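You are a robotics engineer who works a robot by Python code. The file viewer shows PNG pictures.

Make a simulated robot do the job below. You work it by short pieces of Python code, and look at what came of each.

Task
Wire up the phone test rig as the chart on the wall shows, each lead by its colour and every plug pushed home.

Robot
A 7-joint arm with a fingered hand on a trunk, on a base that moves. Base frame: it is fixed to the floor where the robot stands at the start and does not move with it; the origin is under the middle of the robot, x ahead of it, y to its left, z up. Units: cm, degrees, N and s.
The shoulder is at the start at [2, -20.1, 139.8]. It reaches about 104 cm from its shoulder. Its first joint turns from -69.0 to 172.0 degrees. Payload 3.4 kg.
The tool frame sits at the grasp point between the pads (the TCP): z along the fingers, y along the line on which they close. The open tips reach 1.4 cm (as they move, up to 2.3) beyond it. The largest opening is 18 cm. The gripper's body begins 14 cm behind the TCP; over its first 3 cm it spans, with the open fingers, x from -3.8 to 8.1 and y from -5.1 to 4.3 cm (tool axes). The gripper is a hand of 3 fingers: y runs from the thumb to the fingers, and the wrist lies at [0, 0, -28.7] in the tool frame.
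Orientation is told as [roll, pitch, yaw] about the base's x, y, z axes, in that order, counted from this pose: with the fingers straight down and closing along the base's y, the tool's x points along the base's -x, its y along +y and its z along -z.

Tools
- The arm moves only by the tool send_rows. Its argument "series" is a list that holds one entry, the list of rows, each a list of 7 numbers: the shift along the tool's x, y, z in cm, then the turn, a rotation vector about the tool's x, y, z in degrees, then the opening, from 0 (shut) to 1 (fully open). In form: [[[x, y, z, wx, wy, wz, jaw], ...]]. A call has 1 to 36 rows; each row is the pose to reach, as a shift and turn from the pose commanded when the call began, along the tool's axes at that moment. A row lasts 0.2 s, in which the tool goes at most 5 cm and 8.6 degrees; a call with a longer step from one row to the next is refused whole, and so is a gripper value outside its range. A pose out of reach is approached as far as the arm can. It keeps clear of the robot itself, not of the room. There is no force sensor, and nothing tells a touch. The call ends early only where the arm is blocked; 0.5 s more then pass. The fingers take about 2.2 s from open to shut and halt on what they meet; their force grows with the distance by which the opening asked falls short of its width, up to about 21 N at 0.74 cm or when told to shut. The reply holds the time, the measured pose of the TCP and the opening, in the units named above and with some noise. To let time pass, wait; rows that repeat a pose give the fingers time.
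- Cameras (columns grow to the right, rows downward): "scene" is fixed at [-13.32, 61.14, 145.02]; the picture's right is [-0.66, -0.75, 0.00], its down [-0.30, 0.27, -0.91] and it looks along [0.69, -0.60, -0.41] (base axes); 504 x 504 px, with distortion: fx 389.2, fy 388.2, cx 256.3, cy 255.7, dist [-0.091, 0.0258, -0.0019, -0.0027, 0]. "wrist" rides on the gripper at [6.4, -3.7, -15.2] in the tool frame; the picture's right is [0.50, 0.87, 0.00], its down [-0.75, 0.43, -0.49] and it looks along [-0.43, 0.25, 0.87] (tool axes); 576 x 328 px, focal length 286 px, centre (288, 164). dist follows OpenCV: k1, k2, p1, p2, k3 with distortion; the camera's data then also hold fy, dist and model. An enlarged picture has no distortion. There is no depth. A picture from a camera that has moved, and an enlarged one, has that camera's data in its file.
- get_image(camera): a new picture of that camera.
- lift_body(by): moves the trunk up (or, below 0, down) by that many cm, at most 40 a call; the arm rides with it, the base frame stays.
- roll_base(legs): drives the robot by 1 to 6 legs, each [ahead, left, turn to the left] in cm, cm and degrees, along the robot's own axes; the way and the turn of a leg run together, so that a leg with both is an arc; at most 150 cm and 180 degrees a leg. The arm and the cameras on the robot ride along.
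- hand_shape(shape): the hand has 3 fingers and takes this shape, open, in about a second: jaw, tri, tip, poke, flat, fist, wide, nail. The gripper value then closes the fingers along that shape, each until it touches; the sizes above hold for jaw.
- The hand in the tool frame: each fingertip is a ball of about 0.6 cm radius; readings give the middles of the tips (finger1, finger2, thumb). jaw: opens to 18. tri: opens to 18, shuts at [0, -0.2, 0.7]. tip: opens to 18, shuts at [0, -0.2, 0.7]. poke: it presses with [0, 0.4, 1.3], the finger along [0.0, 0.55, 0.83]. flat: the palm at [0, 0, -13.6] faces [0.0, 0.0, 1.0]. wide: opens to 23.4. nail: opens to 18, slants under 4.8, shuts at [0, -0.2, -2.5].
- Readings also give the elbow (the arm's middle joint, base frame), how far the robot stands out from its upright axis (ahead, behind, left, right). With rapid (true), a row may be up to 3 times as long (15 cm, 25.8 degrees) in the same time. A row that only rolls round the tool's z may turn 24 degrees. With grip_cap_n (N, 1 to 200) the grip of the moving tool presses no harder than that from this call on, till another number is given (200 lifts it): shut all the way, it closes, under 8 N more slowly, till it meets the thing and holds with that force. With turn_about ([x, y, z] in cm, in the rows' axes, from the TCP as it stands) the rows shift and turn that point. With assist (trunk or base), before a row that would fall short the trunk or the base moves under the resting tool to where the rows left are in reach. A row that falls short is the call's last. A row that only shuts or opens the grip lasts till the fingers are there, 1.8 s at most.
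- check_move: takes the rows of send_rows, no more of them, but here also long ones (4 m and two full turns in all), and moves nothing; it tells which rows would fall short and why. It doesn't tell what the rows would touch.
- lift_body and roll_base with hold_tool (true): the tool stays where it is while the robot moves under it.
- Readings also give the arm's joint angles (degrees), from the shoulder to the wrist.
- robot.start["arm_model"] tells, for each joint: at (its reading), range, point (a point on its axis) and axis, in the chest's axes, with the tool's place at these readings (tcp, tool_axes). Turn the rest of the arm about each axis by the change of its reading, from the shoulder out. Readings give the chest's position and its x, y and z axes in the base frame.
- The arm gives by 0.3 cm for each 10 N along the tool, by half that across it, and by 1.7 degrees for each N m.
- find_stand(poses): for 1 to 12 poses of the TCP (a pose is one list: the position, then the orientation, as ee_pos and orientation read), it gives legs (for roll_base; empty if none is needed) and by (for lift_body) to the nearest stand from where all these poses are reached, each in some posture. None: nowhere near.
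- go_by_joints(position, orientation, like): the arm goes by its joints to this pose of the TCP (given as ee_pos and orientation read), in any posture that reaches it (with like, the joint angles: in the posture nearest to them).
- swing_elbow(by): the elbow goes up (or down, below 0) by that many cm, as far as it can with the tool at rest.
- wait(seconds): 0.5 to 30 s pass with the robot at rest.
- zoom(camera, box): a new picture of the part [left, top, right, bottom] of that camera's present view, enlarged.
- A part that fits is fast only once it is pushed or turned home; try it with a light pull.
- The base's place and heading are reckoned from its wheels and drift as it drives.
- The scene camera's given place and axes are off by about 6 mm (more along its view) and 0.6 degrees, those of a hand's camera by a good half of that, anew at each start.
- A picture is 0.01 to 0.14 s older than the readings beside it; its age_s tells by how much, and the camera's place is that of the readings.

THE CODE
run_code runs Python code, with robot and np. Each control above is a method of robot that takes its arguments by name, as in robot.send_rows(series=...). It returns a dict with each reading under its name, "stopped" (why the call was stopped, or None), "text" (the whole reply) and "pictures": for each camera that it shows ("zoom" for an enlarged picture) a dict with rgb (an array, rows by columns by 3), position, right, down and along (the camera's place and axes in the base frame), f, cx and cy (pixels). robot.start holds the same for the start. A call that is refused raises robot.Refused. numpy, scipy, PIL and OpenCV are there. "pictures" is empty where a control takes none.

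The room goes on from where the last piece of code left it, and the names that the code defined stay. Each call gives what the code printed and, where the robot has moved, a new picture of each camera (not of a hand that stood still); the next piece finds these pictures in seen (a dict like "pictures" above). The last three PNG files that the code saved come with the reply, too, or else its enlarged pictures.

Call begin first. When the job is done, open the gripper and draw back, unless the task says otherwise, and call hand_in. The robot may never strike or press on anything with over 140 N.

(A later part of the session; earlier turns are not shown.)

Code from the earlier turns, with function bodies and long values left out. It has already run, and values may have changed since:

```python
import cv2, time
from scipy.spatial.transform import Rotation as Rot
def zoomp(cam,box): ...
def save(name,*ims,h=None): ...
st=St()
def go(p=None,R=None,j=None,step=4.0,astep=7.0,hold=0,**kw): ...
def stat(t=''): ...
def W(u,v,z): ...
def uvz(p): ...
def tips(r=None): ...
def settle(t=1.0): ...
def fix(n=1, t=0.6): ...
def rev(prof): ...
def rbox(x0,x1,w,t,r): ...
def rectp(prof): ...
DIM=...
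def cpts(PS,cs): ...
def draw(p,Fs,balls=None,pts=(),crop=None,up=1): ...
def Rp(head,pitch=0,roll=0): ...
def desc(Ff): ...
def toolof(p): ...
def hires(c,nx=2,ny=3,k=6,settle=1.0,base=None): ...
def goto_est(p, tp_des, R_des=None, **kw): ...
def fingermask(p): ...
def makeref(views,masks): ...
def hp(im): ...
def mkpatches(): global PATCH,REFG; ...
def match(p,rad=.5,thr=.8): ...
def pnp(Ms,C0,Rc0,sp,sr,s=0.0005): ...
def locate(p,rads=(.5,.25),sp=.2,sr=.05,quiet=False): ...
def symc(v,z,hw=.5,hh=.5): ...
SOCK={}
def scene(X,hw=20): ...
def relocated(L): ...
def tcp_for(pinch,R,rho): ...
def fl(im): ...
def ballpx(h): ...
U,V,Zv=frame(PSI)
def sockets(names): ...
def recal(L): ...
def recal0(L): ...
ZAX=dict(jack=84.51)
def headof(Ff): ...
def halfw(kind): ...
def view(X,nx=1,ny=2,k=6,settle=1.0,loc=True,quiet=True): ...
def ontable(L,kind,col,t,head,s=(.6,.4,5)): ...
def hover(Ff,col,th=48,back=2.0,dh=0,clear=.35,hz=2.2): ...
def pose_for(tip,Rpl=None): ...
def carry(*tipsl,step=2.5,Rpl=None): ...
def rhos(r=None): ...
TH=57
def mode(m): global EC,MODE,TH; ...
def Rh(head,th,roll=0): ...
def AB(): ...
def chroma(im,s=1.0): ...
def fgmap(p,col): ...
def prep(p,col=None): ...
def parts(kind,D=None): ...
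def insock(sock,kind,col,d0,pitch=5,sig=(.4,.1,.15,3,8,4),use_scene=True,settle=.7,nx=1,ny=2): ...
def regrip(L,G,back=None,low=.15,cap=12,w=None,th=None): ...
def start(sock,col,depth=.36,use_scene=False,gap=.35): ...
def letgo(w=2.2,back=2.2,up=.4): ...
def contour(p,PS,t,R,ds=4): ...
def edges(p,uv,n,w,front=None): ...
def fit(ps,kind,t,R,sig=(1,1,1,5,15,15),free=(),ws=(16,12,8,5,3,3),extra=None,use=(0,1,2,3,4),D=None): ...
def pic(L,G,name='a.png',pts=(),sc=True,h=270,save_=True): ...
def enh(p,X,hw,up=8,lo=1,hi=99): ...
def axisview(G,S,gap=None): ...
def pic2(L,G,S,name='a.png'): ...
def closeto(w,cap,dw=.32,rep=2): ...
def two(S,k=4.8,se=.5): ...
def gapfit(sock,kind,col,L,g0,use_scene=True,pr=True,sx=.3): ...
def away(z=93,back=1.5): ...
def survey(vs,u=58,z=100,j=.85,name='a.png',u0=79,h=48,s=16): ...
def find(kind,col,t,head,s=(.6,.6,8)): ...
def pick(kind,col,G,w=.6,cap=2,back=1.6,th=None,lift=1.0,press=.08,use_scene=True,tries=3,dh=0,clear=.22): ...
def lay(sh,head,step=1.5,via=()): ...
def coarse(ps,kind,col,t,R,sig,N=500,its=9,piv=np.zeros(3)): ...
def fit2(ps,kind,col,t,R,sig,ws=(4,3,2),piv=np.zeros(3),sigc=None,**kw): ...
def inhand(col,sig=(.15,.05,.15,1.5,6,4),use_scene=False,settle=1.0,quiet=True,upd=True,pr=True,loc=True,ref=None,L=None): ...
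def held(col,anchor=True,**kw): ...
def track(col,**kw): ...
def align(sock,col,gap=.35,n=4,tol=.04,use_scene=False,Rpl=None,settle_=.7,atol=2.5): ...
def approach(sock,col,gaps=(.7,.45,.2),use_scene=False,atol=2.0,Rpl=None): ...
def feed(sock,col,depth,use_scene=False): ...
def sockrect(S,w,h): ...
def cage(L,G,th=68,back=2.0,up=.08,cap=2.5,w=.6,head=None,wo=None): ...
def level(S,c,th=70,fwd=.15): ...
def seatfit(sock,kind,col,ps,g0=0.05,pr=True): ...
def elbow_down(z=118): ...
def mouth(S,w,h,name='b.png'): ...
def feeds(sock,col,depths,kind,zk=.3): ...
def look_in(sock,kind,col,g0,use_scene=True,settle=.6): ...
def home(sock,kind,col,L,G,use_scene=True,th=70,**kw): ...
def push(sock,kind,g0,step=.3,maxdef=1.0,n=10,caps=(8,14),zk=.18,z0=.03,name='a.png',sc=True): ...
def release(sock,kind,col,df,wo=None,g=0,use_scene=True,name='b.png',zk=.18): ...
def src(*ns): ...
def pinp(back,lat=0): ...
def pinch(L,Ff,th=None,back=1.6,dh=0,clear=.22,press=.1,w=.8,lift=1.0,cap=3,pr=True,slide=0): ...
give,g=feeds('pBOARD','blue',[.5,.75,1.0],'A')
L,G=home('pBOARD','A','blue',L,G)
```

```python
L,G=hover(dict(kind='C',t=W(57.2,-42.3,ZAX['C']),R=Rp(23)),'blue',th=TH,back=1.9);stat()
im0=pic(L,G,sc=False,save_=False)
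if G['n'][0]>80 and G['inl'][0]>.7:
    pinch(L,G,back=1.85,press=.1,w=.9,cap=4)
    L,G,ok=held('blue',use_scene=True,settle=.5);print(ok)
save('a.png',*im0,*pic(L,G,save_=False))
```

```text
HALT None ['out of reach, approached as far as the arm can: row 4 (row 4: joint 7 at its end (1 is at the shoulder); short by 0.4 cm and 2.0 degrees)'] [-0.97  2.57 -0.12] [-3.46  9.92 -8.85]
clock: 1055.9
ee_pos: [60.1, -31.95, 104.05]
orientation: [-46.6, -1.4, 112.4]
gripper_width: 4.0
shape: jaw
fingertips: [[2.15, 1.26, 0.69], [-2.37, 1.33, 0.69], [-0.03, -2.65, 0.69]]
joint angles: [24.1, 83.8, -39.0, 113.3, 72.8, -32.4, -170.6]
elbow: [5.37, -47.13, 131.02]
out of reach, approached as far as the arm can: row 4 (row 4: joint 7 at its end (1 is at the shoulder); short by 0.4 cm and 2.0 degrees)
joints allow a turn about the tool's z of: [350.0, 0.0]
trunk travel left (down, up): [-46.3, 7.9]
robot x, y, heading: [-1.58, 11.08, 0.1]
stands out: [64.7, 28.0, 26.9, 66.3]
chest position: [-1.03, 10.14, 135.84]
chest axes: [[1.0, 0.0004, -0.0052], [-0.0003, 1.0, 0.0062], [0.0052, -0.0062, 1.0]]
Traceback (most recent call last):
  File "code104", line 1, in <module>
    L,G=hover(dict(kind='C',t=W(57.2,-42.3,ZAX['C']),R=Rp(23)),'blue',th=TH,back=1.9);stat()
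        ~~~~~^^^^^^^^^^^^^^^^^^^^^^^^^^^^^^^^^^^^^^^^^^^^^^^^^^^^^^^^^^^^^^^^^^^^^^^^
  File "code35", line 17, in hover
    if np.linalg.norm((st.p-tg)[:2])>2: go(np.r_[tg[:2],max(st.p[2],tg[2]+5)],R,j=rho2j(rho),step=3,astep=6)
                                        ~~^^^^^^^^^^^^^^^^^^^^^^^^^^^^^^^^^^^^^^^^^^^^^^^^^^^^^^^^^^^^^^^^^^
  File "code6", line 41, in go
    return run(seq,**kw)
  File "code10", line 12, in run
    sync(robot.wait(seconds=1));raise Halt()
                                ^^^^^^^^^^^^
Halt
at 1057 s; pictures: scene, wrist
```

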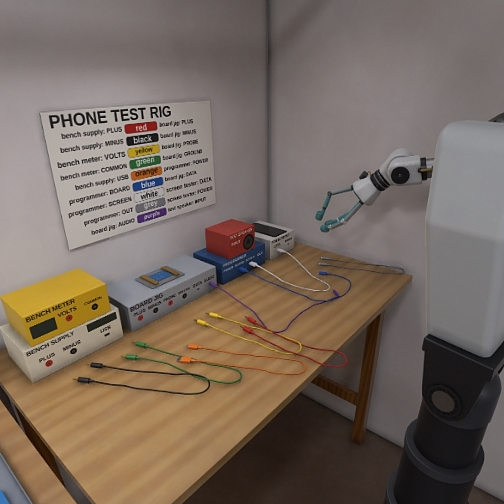

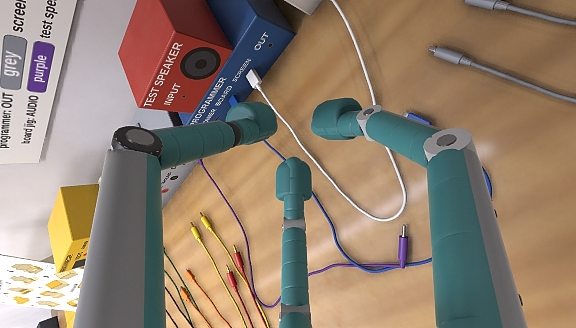

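```python
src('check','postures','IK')
go(W(56,-39,98),Rh(0,45),step=2,astep=4);stat()
go(W(55,-40,93),Rh(0,57),step=2,astep=4);stat();elbow_down();stat()
```

```text
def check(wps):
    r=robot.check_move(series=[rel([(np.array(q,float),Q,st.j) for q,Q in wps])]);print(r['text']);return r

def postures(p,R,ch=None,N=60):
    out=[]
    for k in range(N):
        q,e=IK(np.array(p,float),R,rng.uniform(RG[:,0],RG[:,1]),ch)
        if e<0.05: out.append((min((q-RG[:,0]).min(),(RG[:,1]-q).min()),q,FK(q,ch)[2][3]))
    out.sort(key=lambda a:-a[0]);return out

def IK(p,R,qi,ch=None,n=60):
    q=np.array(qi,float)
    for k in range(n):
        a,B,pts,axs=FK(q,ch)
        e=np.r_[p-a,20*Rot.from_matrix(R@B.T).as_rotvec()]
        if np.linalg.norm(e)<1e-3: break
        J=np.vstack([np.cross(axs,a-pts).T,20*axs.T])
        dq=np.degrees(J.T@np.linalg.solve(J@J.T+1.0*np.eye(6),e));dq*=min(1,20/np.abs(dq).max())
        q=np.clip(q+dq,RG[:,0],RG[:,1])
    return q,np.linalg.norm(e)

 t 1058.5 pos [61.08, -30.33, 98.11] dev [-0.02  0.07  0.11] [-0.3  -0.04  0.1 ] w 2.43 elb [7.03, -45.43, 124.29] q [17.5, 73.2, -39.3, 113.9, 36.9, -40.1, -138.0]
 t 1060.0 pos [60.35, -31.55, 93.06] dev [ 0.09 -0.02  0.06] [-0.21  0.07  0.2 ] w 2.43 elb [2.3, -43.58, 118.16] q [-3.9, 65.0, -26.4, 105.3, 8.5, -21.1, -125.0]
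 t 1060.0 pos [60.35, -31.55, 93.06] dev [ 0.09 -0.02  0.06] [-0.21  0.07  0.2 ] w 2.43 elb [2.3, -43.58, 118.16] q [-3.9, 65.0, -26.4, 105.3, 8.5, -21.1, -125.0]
at 1060 s; pictures: scene, wrist
```

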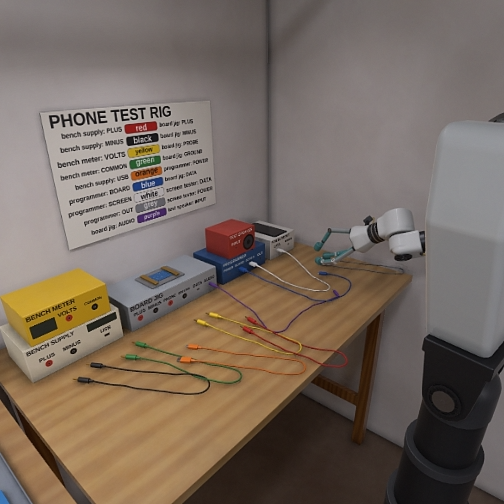

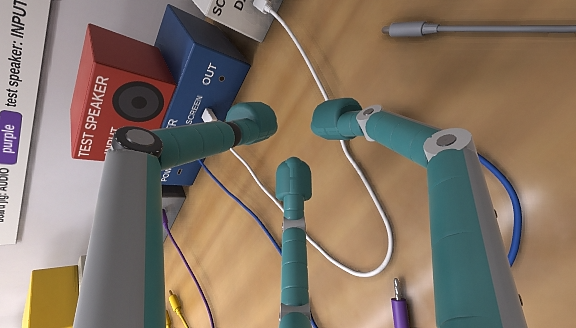

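```python
go(W(55.5,-42.5,89.5),Rh(8,57),step=2,astep=4);stat()
L,G=hover(dict(kind='C',t=W(57.2,-42.3,ZAX['C']),R=Rp(23)),'blue',th=TH,back=1.9);stat()
im0=pic(L,G,sc=False,save_=False)
if G['n'][0]>80 and G['inl'][0]>.7:
    pinch(L,G,back=1.85,press=.1,w=.9,cap=4)
    L,G,ok=held('blue',use_scene=True,settle=.5);print(ok)
save('a.png',*im0,*pic(L,G,save_=False))
```

```text
t 1061.3 pos [61.25, -34.03, 89.47] dev [ 0.13 -0.1  -0.03] [0.1  0.03 0.2 ] w 2.42 elb [4.86, -43.98, 120.24] q [7.0, 68.9, -41.4, 93.6, 17.1, -4.4, -132.2]
hover sh [ 57.23 -42.49  84.4 ] head 24.0 pitch -0.0 roll 0.2 n [176] inl [0.93] sd [0.02 0.01 0.02 0.87 0.3  0.24]
 t 1063.7 pos [61.19, -34.39, 88.03] dev [ 0.12  0.13 -0.05] [-0.31 -0.07 -0.  ] w 2.42 elb [9.99, -44.7, 124.04] q [37.1, 72.1, -80.1, 77.9, 12.4, 20.6, -126.0]
 shut t 1072.1 z [84.78 84.84 85.86] [1.21 1.21 0.84] 1.47 dev [ 0.02  0.01 -0.01]
hand sh [ 57.25 -42.54  85.56] head 22.8 pitch 0.5 roll 0.7 n [94, 23] inl [0.9, 1.0] tip [ 57.86 -42.28  85.57] pinch [-1.92  0.01  0.39] dtip [ 0.07 -0.04  0.26] drot [ 0.3 -0.7 -1.5]
True
at 1074 s; pictures: scene, wrist, a.png
```

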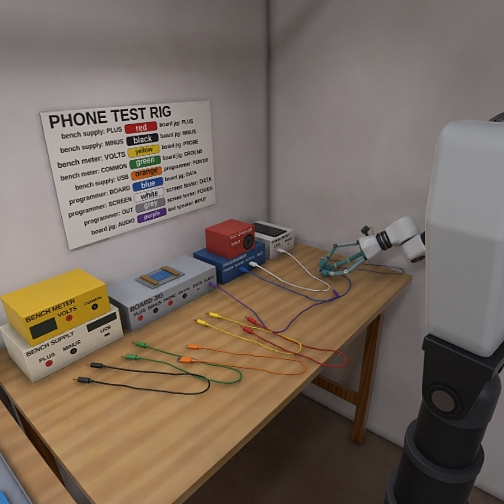

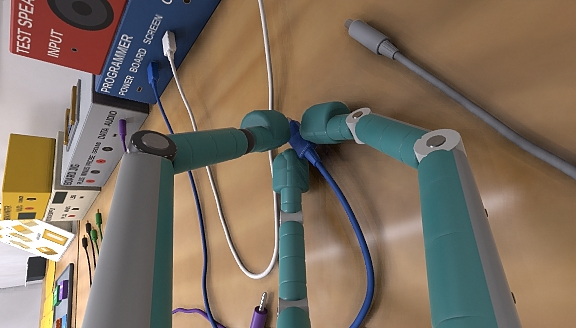

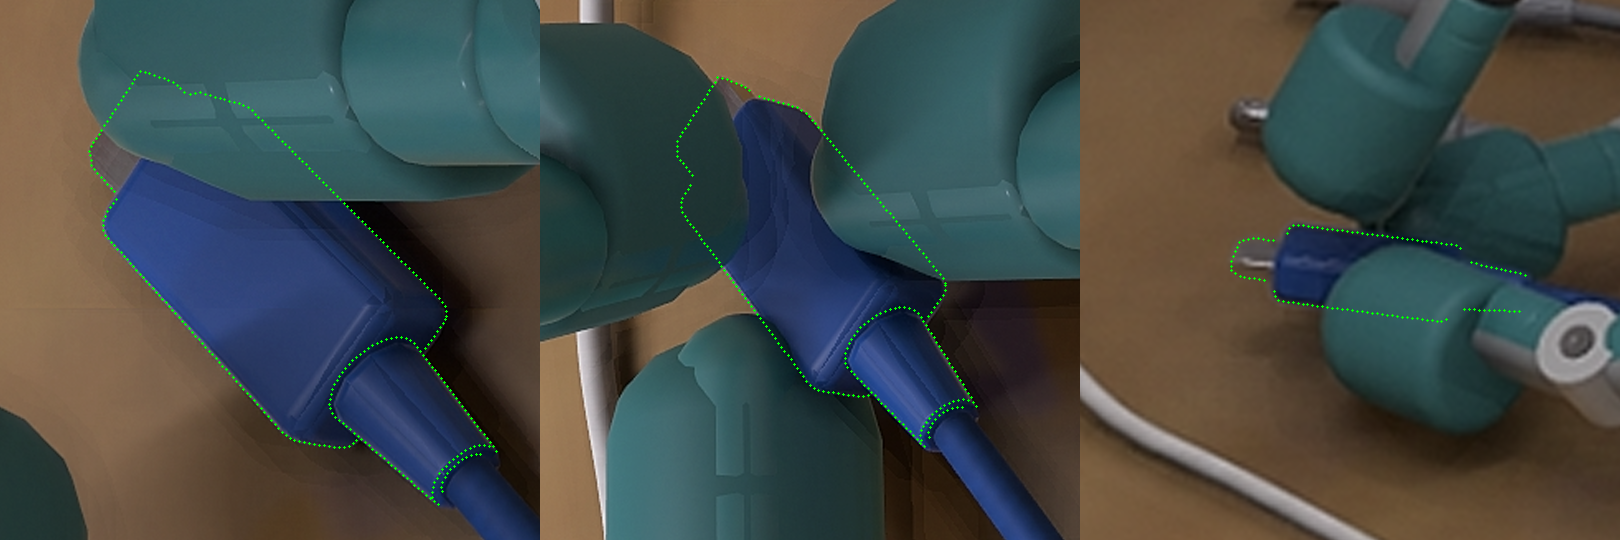

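```python
carry(W(57,-41,88.5),step=1.5,Rpl=Rp(15));carry(W(55,-34,93),W(55,-24,95.5),step=1.5);stat()
L,G,ok=held('blue',use_scene=False,settle=.5);print(ok,rhos());pic(L,G)
```

```text
t 1078.1 pos [55.3, -16.25, 96.68] dev [ 0.17 -0.12  0.11] [-0.18  0.27 -0.1 ] w 1.4 elb [1.35, -39.21, 111.47] q [-5.9, 52.8, -27.0, 126.0, 0.3, -46.3, -129.4]
hand sh [ 54.55 -23.96  95.56] head 2.5 pitch 3.0 roll -0.2 n [96] inl [0.95] tip [ 55.22 -23.94  95.6 ] pinch [-1.91 -0.02  0.49] dtip [0.09 0.15 0.07] drot [ 0.  -3.3  2.5]
True [1.14 1.21 0.84]
at 1079 s; pictures: scene, wrist, a.png
```

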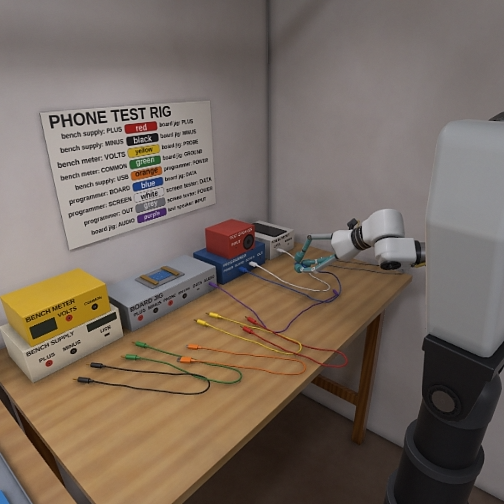

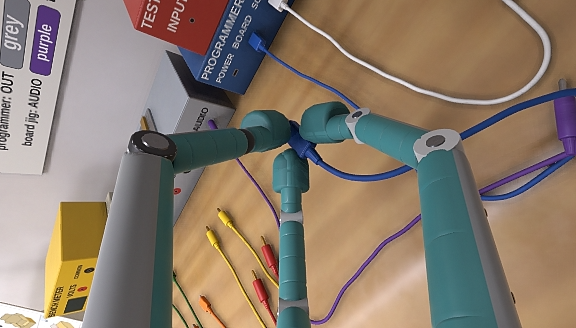

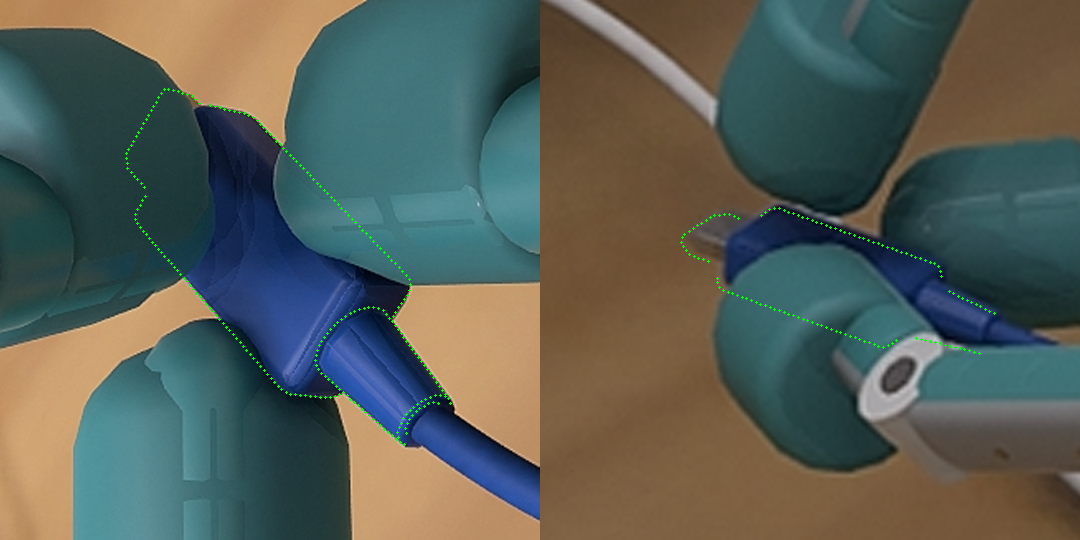

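```python
z=zoomp('scene',[255,230,365,340]);save('a.png',z['rgb'])
```

```text
at 1079 s; pictures: a.png
```

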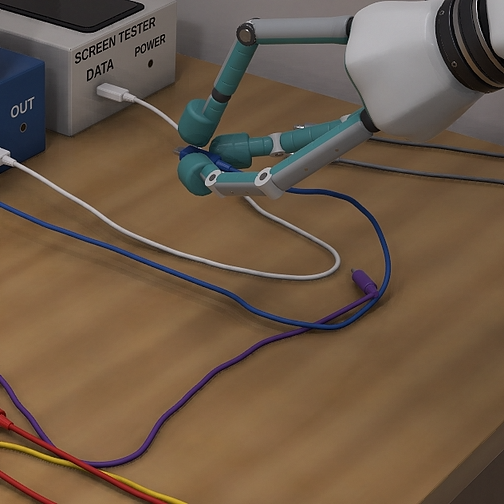

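```python
carry(W(57,-14,93),W(62,-12,88),step=2.5,Rpl=Rp(2,3));stat()
L,G,ok=held('blue',use_scene=True,settle=.5);print(ok,rhos())
z=zoomp('scene',[225,240,355,350]);save('a.png',*pic(L,G,save_=False),cv2.resize(z['rgb'],(540,540)))
```

```text
t 1081.8 pos [60.35, -3.42, 88.94] dev [ 0.11 -0.04 -0.07] [-0.19  0.    0.49] w 1.4 elb [6.89, -27.21, 102.14] q [6.3, 31.0, -41.0, 109.4, -12.2, -49.2, -131.2]
hand sh [ 61.33 -12.16  87.95] head 2.4 pitch 1.5 roll 0.2 n [102, 28] inl [0.75, 1.0] tip [ 62.   -12.14  87.97] pinch [-1.83  0.03  0.4 ] dtip [-0.08 -0.05  0.03] drot [ 0.3  1.5 -0. ]
True [1.14 1.21 0.84]
at 1082 s; pictures: scene, wrist, a.png
```

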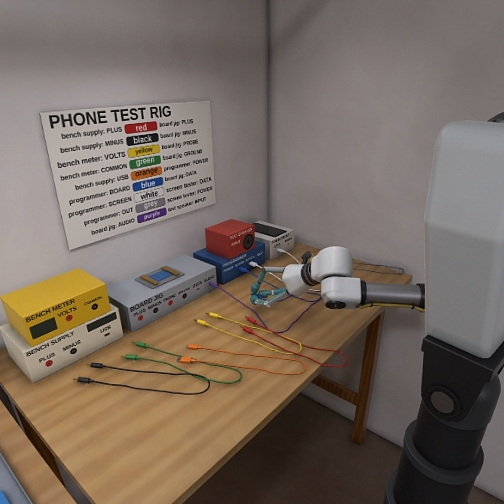

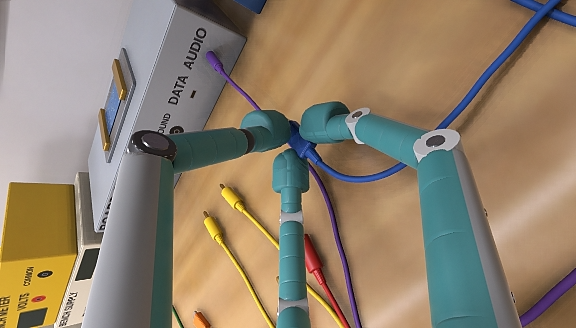

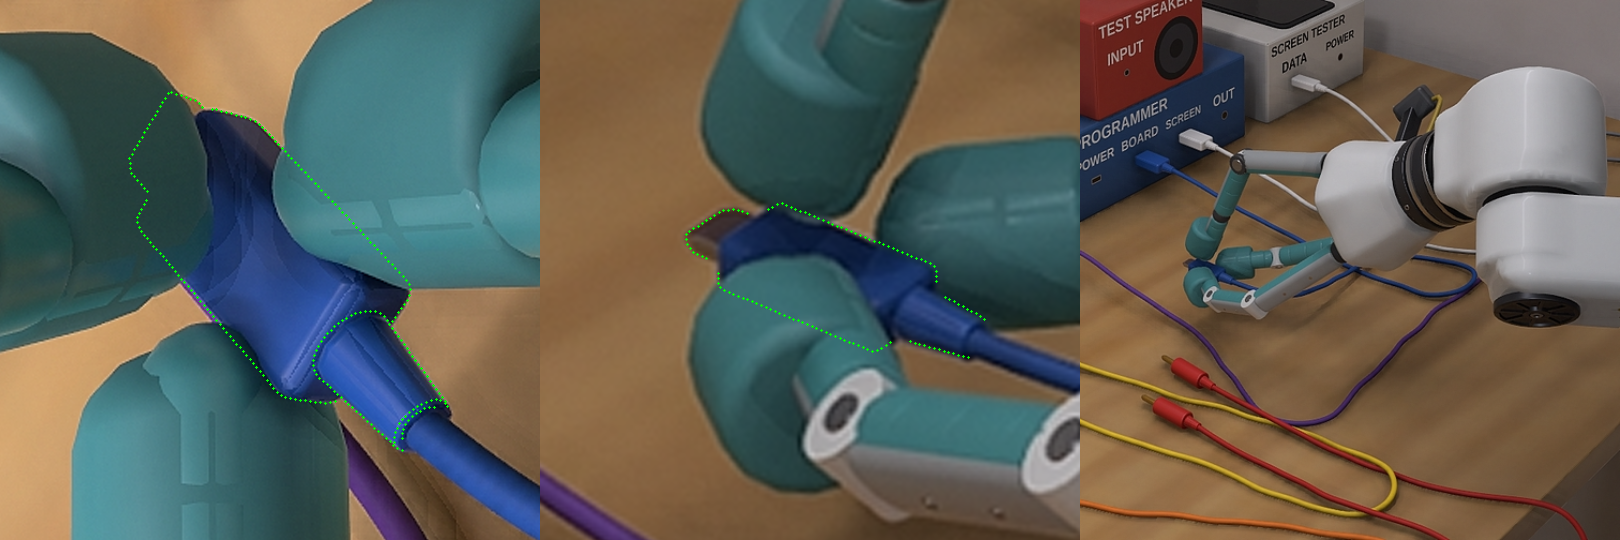

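```python
S=SOCK['jDATA']
carry(W(65,-7,88.3),W(70.5,-5.3,87.4),step=1.5);stat()
for i in range(2): L,G,ok=held('blue',use_scene=True,settle=.5);print(ok,rhos())
z=zoomp('scene',[215,240,355,350]);save('a.png',*pic(L,G,save_=False),cv2.resize(z['rgb'],(540,540)))
```

```text
t 1084.6 pos [67.87, 4.59, 88.44] dev [ 0.12 -0.07 -0.02] [0.06 0.19 0.24] w 1.4 elb [14.77, -18.04, 100.63] q [18.4, 16.8, -45.1, 94.0, -13.2, -53.7, -132.5]
hand sh [69.88 -5.39 87.26] head 0.7 pitch -3.3 roll 0.1 n [82, 20] inl [0.73, 0.85] tip [70.54 -5.38 87.22] pinch [-1.85  0.04  0.41] dtip [-0.01  0.01 -0.15] drot [-0.   3.2  0.4]
True [1.14 1.21 0.84]
hand sh [69.86 -5.39 87.24] head 0.9 pitch -4.2 roll 0.1 n [76, 20] inl [0.74, 0.8] tip [70.52 -5.38 87.19] pinch [-1.85  0.04  0.4 ] dtip [-0.01  0.01 -0.03] drot [-0.   0.9  0.2]
True [1.14 1.21 0.84]
at 1086 s; pictures: scene, wrist, a.png
```

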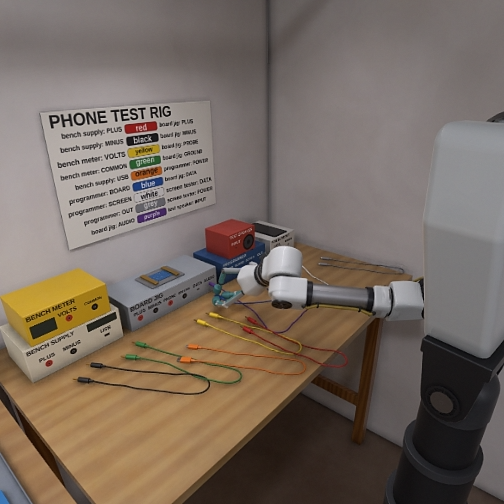

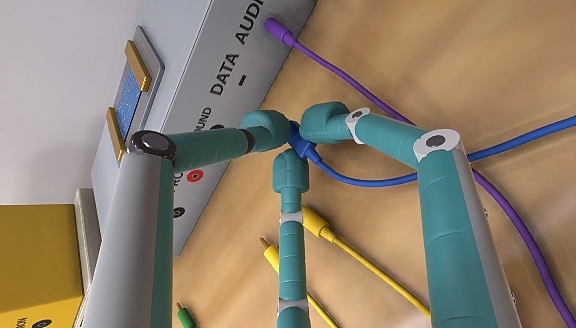

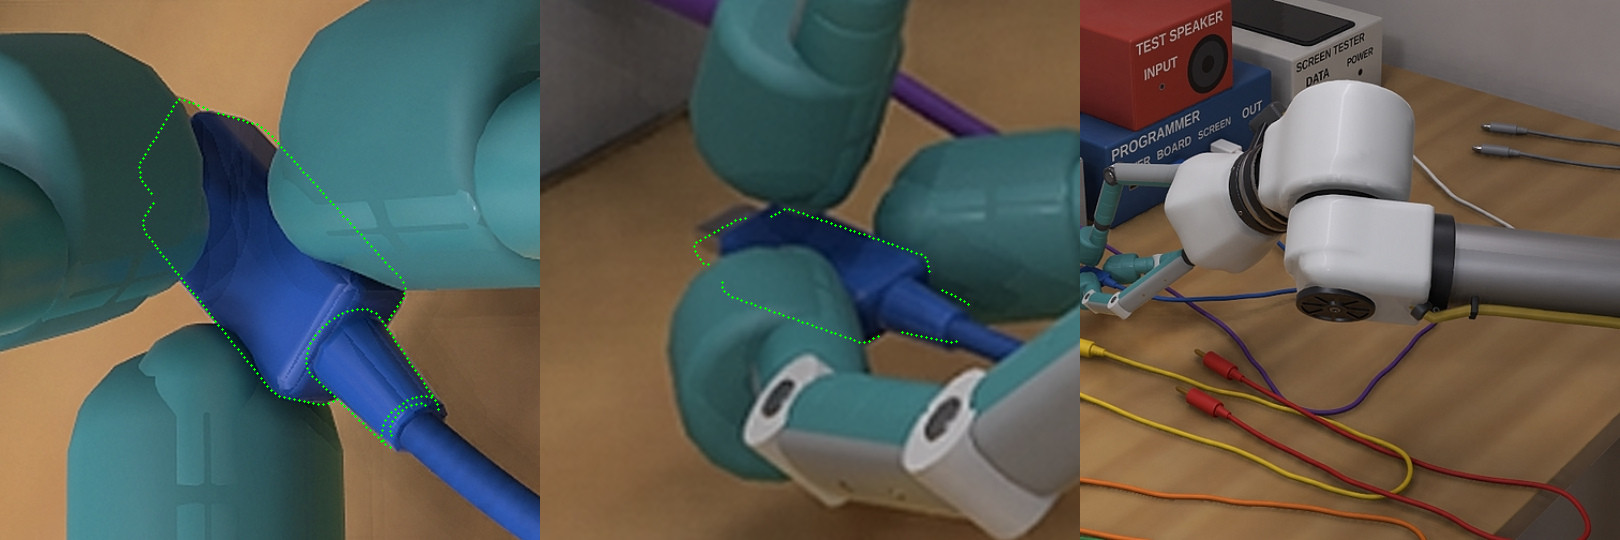

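```python
def refit(L,G,col,pits=(-3,0,3,6,9),yaws=(0,),dxs=(-.08,.08),dzs=(0,),anchor=True,pr=True):
    kind=G['kind'];ps=G['ps'];tp,tR=toolof(L);mid=tp+tR@np.array(st.r['fingertips'])[AB()].mean(0);piv=G['R'].T@(mid-G['t']);st.col=col;res=[]
    for dp in pits:
     for dy in yaws:
      for dx in dxs:
       for dz in dzs:
        R=G['R']@Rot.from_euler('yz',[-dp,dy],degrees=True).as_matrix();t=mid-R@(piv+[dx,0,dz])
        pri=lambda a,B:np.r_[(B.T@(mid-a))[1]/.06,(Rot.from_matrix(G['R'].T@B).as_rotvec(degrees=True)[0])/(.01 if 'R' in DIM[kind] else 3)]
        H=fit(ps,kind,t,R,sig=(9,9,9,90,90,90),ws=(8,5,3,2),extra=pri);sc=sum(n*i*w for n,i,w in zip(H['n'],H['inl'],(1,2)));res.append((sc,H))
    res.sort(key=lambda a:-a[0])
    if pr:
        for sc,H in res[:5]: print(round(sc),desc(H).split(' sd')[0])
    H=res[0][1];H['ps']=ps;H['g']=dict(kind=kind,t=tR.T@(H['t']-tp),R=tR.T@H['R']);H['tip']=H['t']+H['R'][:,0]*DIM[kind]['l'];H['pin']=H['R'].T@(mid-H['t']);print('pin',H['pin'])
    if anchor: st.g=H['g'];st.ref=dict(H['g'])
    return H
G=refit(L,G,'blue')
pic(L,G);save('b.png',*[cv2.resize((fgmap(p,'blue')*255).astype(np.uint8)[...,None].repeat(3,2),None,fx=1,fy=1)[:328] for p in G['ps']])
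```

```text
114 sh [69.88 -5.4  87.37] head 0.5 pitch -0.2 roll 0.8 n [88, 24] inl [0.81, 0.88]
114 sh [69.88 -5.4  87.37] head 0.5 pitch -0.2 roll 0.8 n [88, 24] inl [0.81, 0.88]
111 sh [69.88 -5.4  87.37] head 0.5 pitch -0.2 roll 0.5 n [85, 22] inl [0.84, 0.91]
111 sh [69.89 -5.39 87.37] head 0.4 pitch -0.1 roll 0.8 n [87, 23] inl [0.84, 0.83]
111 sh [69.89 -5.4  87.36] head 0.4 pitch -0.1 roll 0.5 n [88, 22] inl [0.83, 0.86]
pin [-1.84  0.03  0.4 ]
at 1086 s; pictures: a.png, b.png
```

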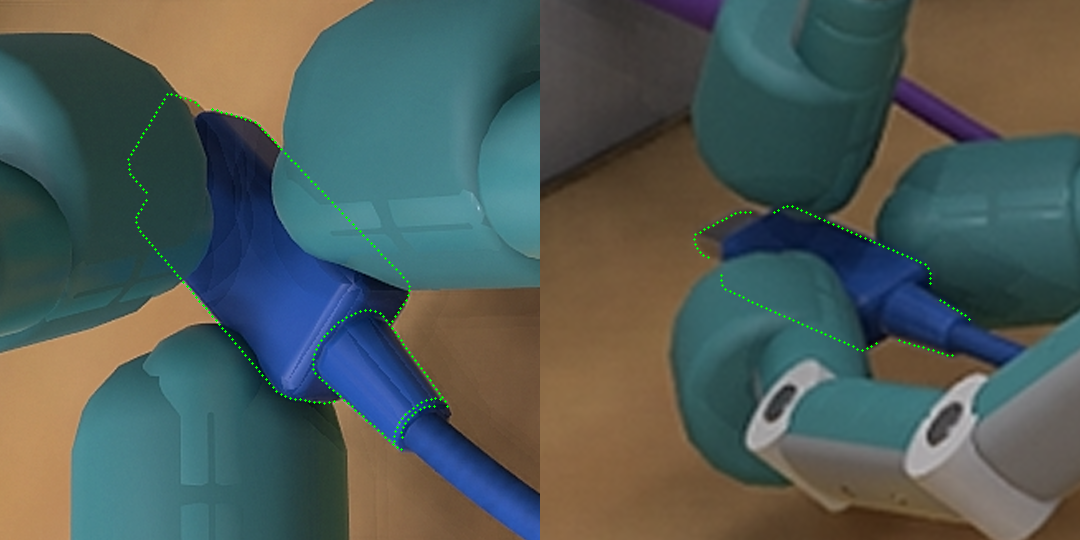

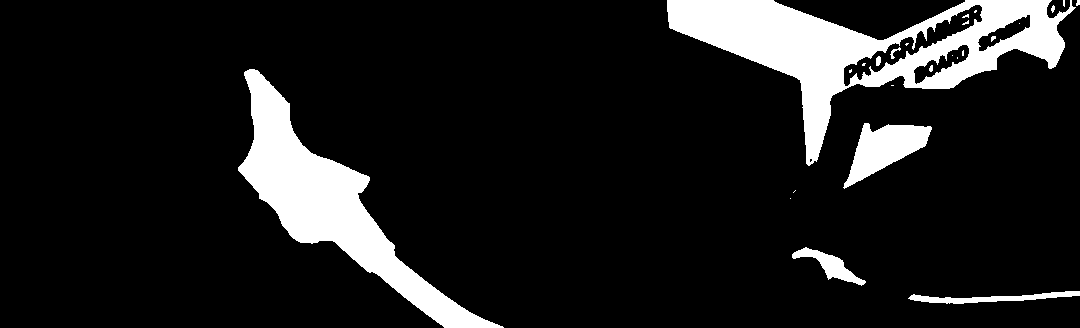

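```python
carry(S-U,step=1.5)
L,G=approach('jDATA','blue',use_scene=True)
G=refit(L,G,'blue',pits=(-3,0,3),anchor=False);print(uvz(G['tip']-S));pic2(L,G,S);mouth(S,.93,.35)
```

```text
appr [-0.68 -0.01 -0.09] dtip [-0.01 -0.01 -0.04] drot [ 0.   1.1 -0.3] [95, 16] [0.74, 1.0]
 appr [-0.46  0.01  0.11] dtip [-0.   -0.02  0.02] drot [ 0.  -0.4 -0.4] [85, 19] [0.89, 0.95]
 appr [-0.18 -0.07  0.03] dtip [ 0.   -0.02  0.  ] drot [ 0.  -0.  -0.4] [88, 21] [0.86, 0.95]
110 sh [76.4  -5.12 87.23] head -0.6 pitch 0.1 roll -0.6 n [88, 20] inl [0.89, 0.8]
109 sh [76.4  -5.12 87.23] head -0.7 pitch -0.2 roll -0.1 n [88, 22] inl [0.74, 1.0]
106 sh [76.41 -5.12 87.22] head -0.7 pitch -0.1 roll -0.2 n [89, 21] inl [0.78, 0.86]
103 sh [76.32 -5.12 87.08] head 0.2 pitch -4.4 roll -0.3 n [82, 21] inl [0.84, 0.81]
101 sh [76.41 -5.12 87.22] head -0.7 pitch -0.1 roll -0.2 n [89, 20] inl [0.75, 0.85]
pin [-1.85  0.02  0.41]
[-0.18 -0.07  0.03]
at 1092 s; pictures: scene, wrist, a.png, b.png
```

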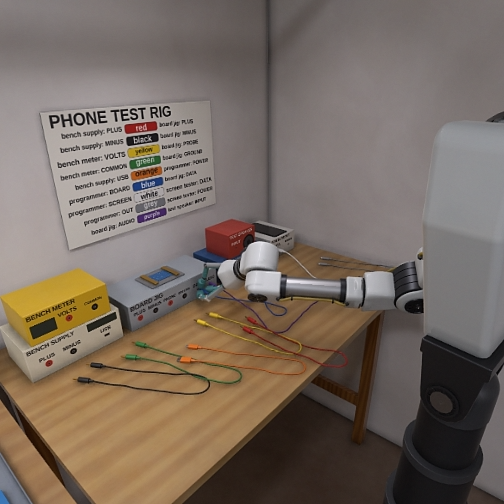

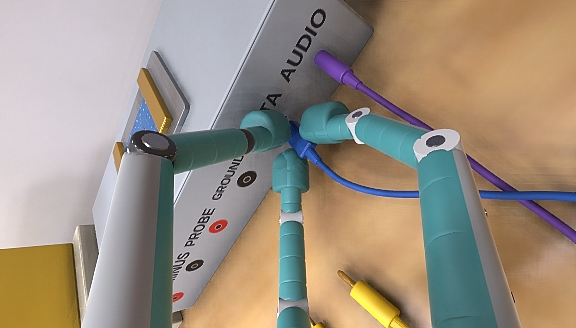

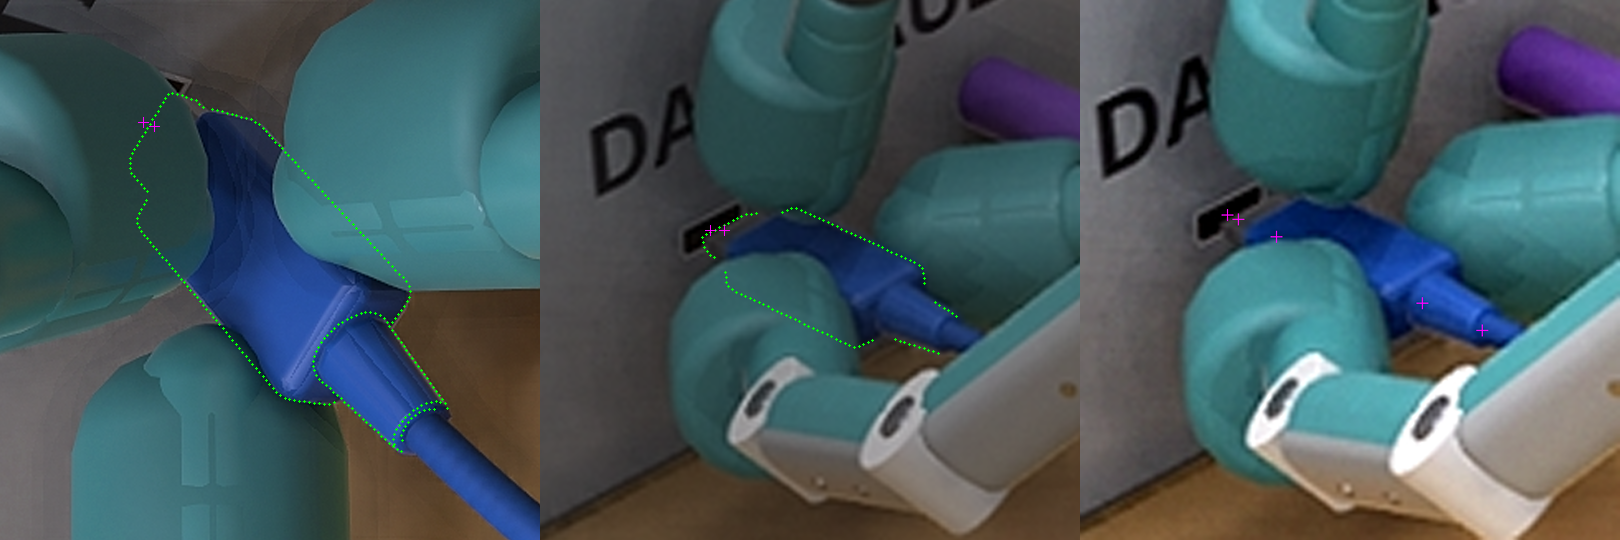

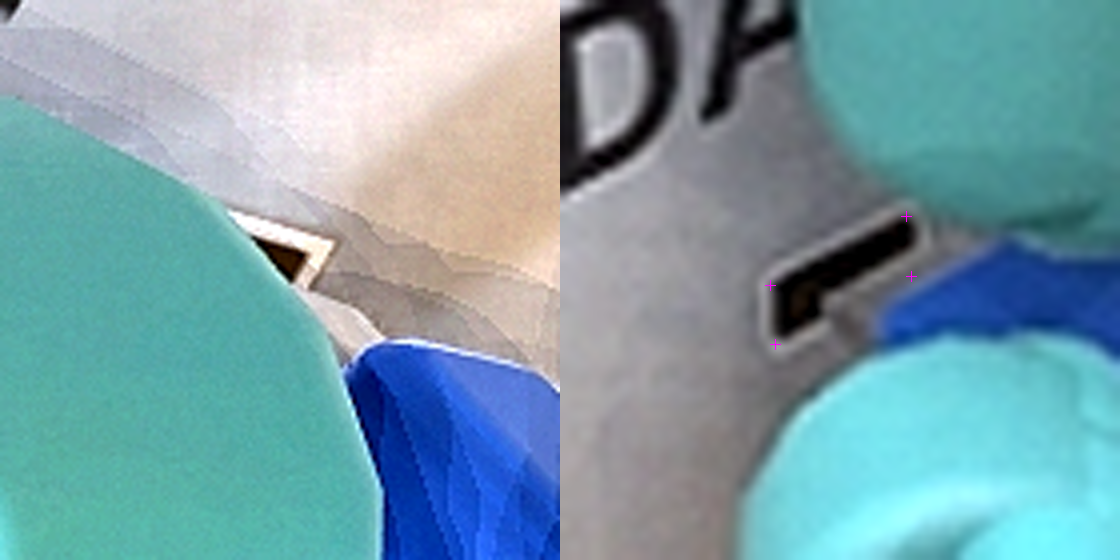

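```python
L,G=feed('jDATA','blue',.2,use_scene=True);pic2(L,G,S);mouth(S,.93,.35)
```

```text
feed 0.2 tip [ 0.01 -0.03 -0.04] dtip [-0.08 -0.05 -0.05] drot [-0.   0.9 -1.2] [94, 21] [0.76, 0.9] hand [-0.01 -0.02 -0.12] [1.26 1.21 0.84]
at 1094 s; pictures: scene, wrist, a.png, b.png
```

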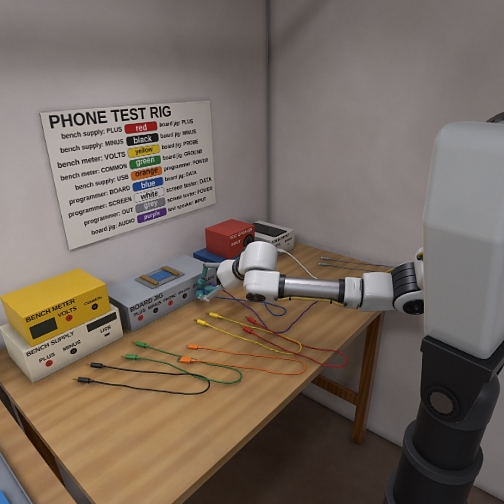

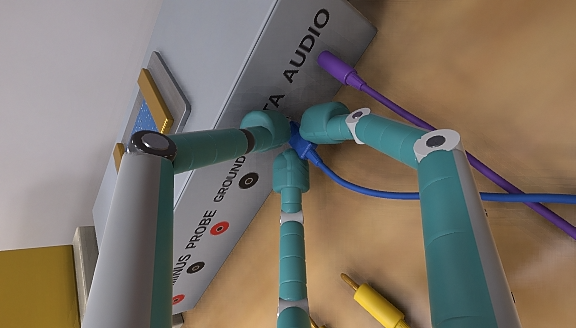

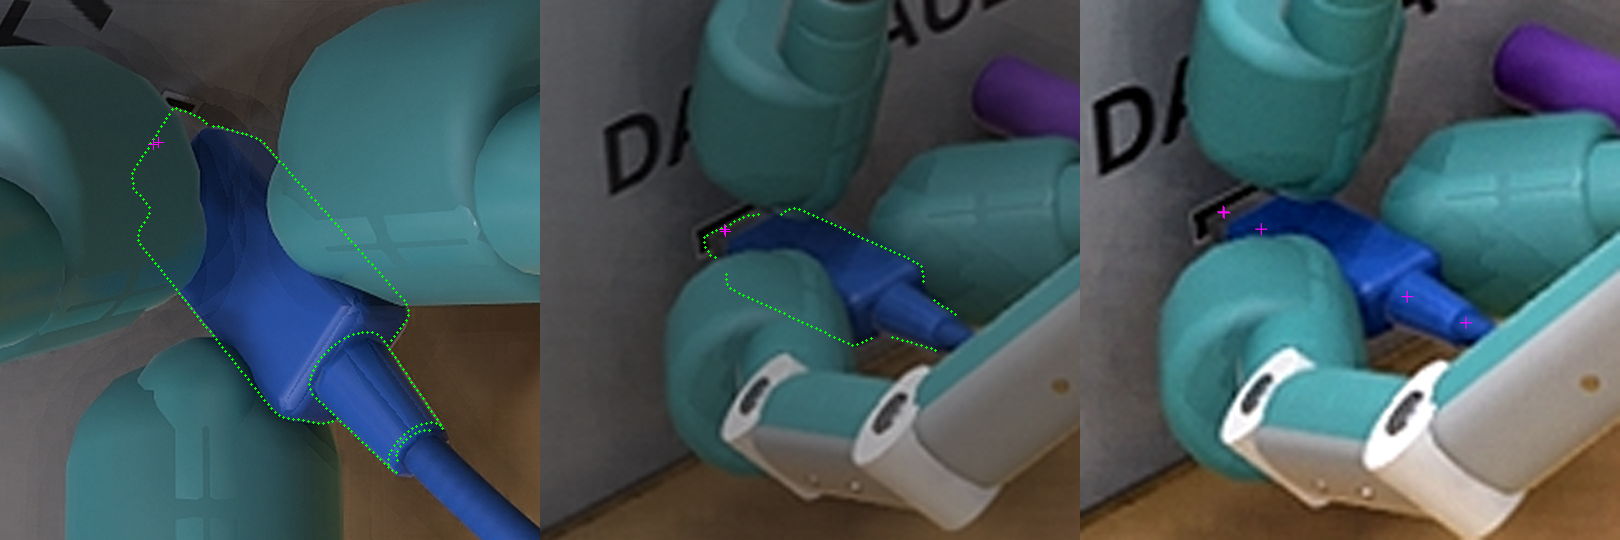

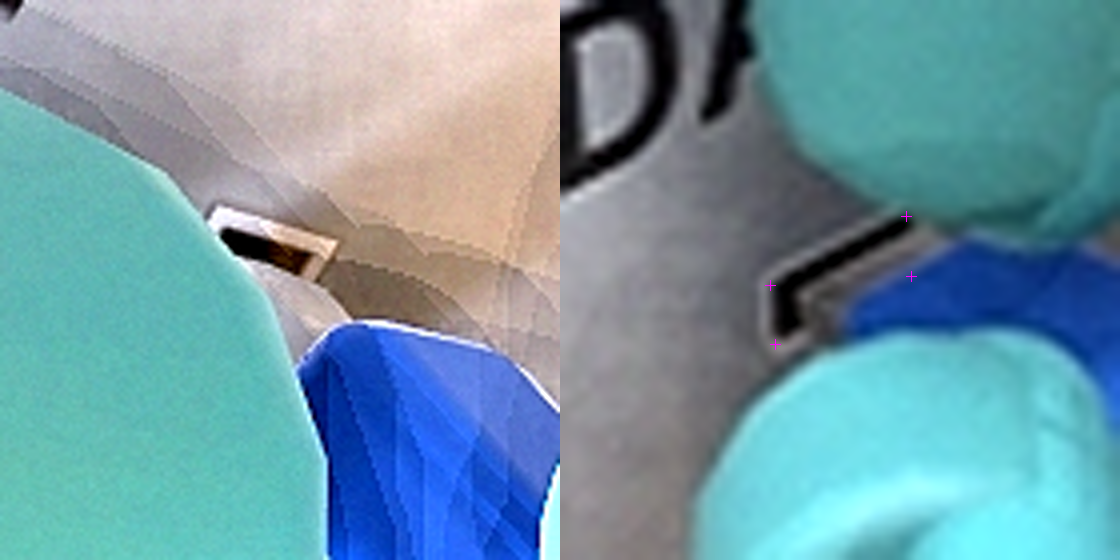

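```python
go(grip_cap_n=8,hold=2)
give,g=feeds('jDATA','blue',[.42,.62],'C');mouth(S,.93,.35)
```

```text
feed 0.42 hand-tip [0.24 0.02 0.1 ] give 0.18 gap 0.30 ead -2.3 pitch -2.1 roll -0.1 n [80] inl [0.84] [1.08 1.08 0.43]
 feed 0.62 hand-tip [0.35 0.01 0.16] give 0.27 gap 0.21 ead -2.5 pitch -3.0 roll 0.0 n [76] inl [0.83] [1.08 1.08 0.43]
at 1097 s; pictures: scene, wrist, a.png, b.png
```

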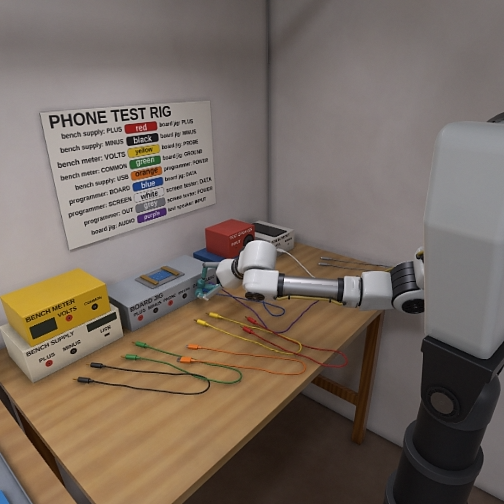

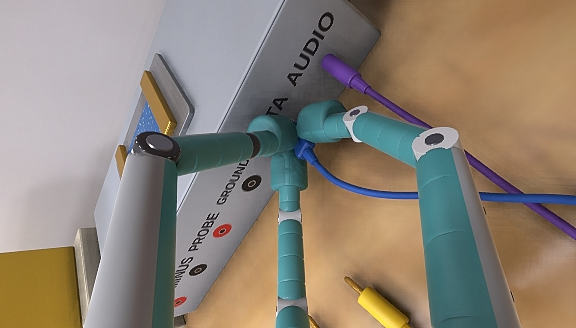

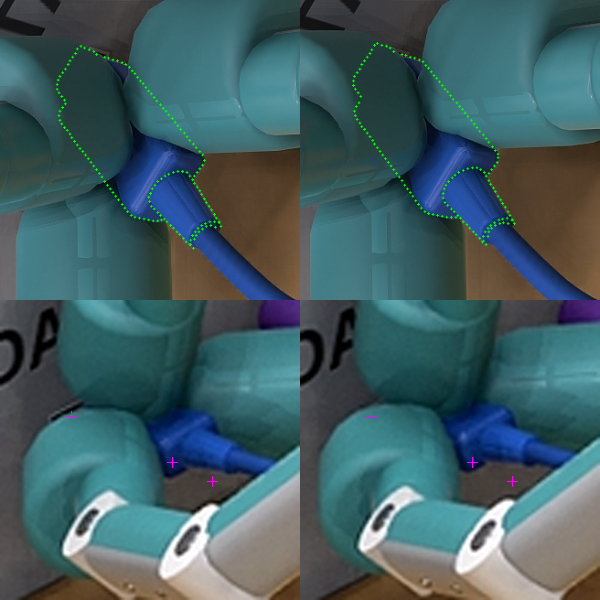

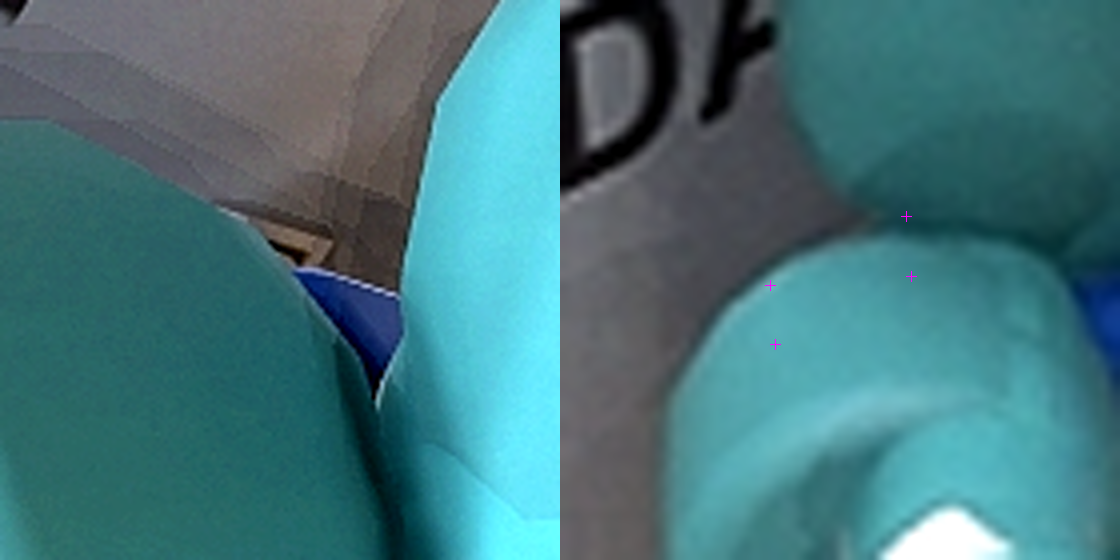

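```python
L,G=release('jDATA','C','blue',give,g=g+.08,name='c.png')
```

```text
seat gap 0.129 sh [77.12 -5.06 87.19] head 2.0 pitch 1.1 roll 0.1 n [48, 27] inl [0.83, 0.74] sd [0.03 0.02 0.03 1.42 1.03 0.52]
at 1101 s; pictures: scene, wrist, c.png
```

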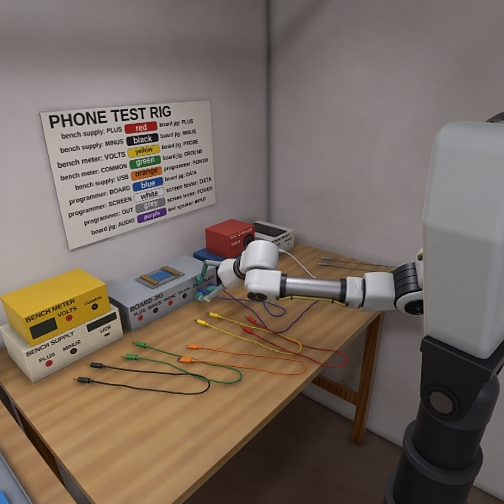

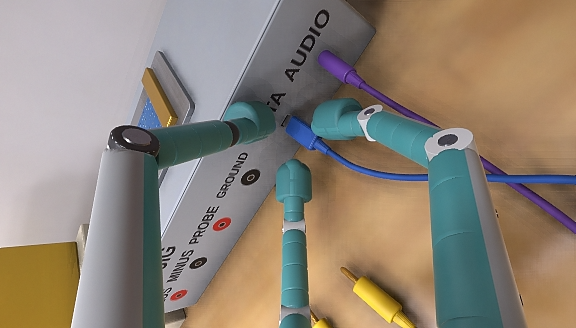

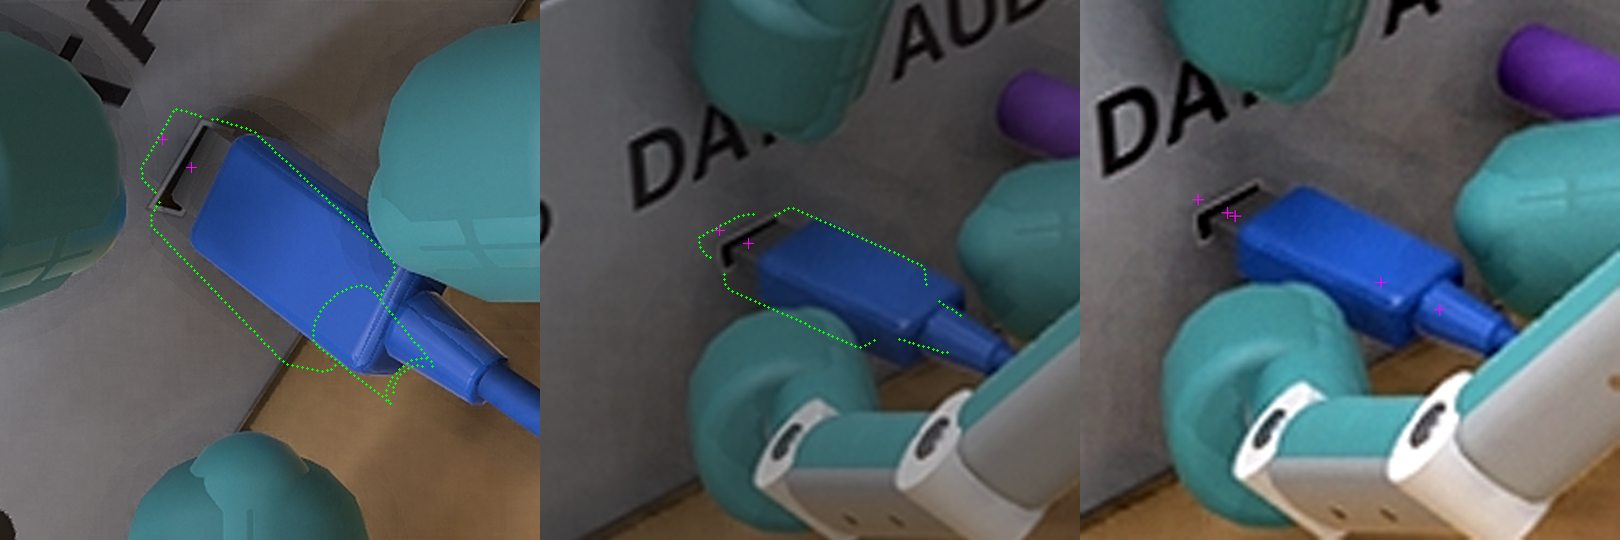

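```python
def hangfit(sock,kind,col,ps,g0=None,sig=(.25,.1,.1,3,8,9),pr=True):
    S=SOCK[sock];l=DIM[kind]['l'];g0=l*.7 if g0 is None else g0;sig=list(sig);st.col=col;res=[]
    if 'R' in DIM[kind]: sig[3]=.01
    def pri(a,B):
        x=a+B[:,0]*((S-a)@U)/(B[:,0]@U);return np.r_[uvz(x-S)[1:]/.05,Rot.from_matrix(Rp(0).T@B).as_rotvec(degrees=True)/[sig[3],30,30]]
    for p in ps: p['rw']=1
    for hd,pt in((0,3),(8,5),(-8,5)):
        R=Rp(hd,pt);t=S-R[:,0]*g0
        t1,R1=coarse(ps,kind,col,t,R,sig,piv=np.array([g0,0,0]))
        G=fit(ps,kind,t1,R1,sig=(9,9,9,90,90,90),ws=(6,4,3,2),extra=pri,use=(0,2,3,4));res.append((sum(n*i for n,i in zip(G['n'],G['inl'])),G))
    res.sort(key=lambda a:-a[0]);G=res[0][1];G['ps']=ps;G['gap']=(S-G['t'])@U
    if pr: print('hang gap',round(G['gap'],3),desc(G),[round(r[0]) for r in res])
    return G
G=hangfit('jDATA','C','blue',G['ps']);pic2(L,G,S)
```

```text
hang gap 0.559 sh [76.69 -5.18 87.11] head 6.3 pitch 5.8 roll -0.4 n [124, 40] inl [0.92, 1.0] sd [0.02 0.01 0.03 1.98 0.74 0.29] [154, 152, 152]
at 1101 s; pictures: a.png
```

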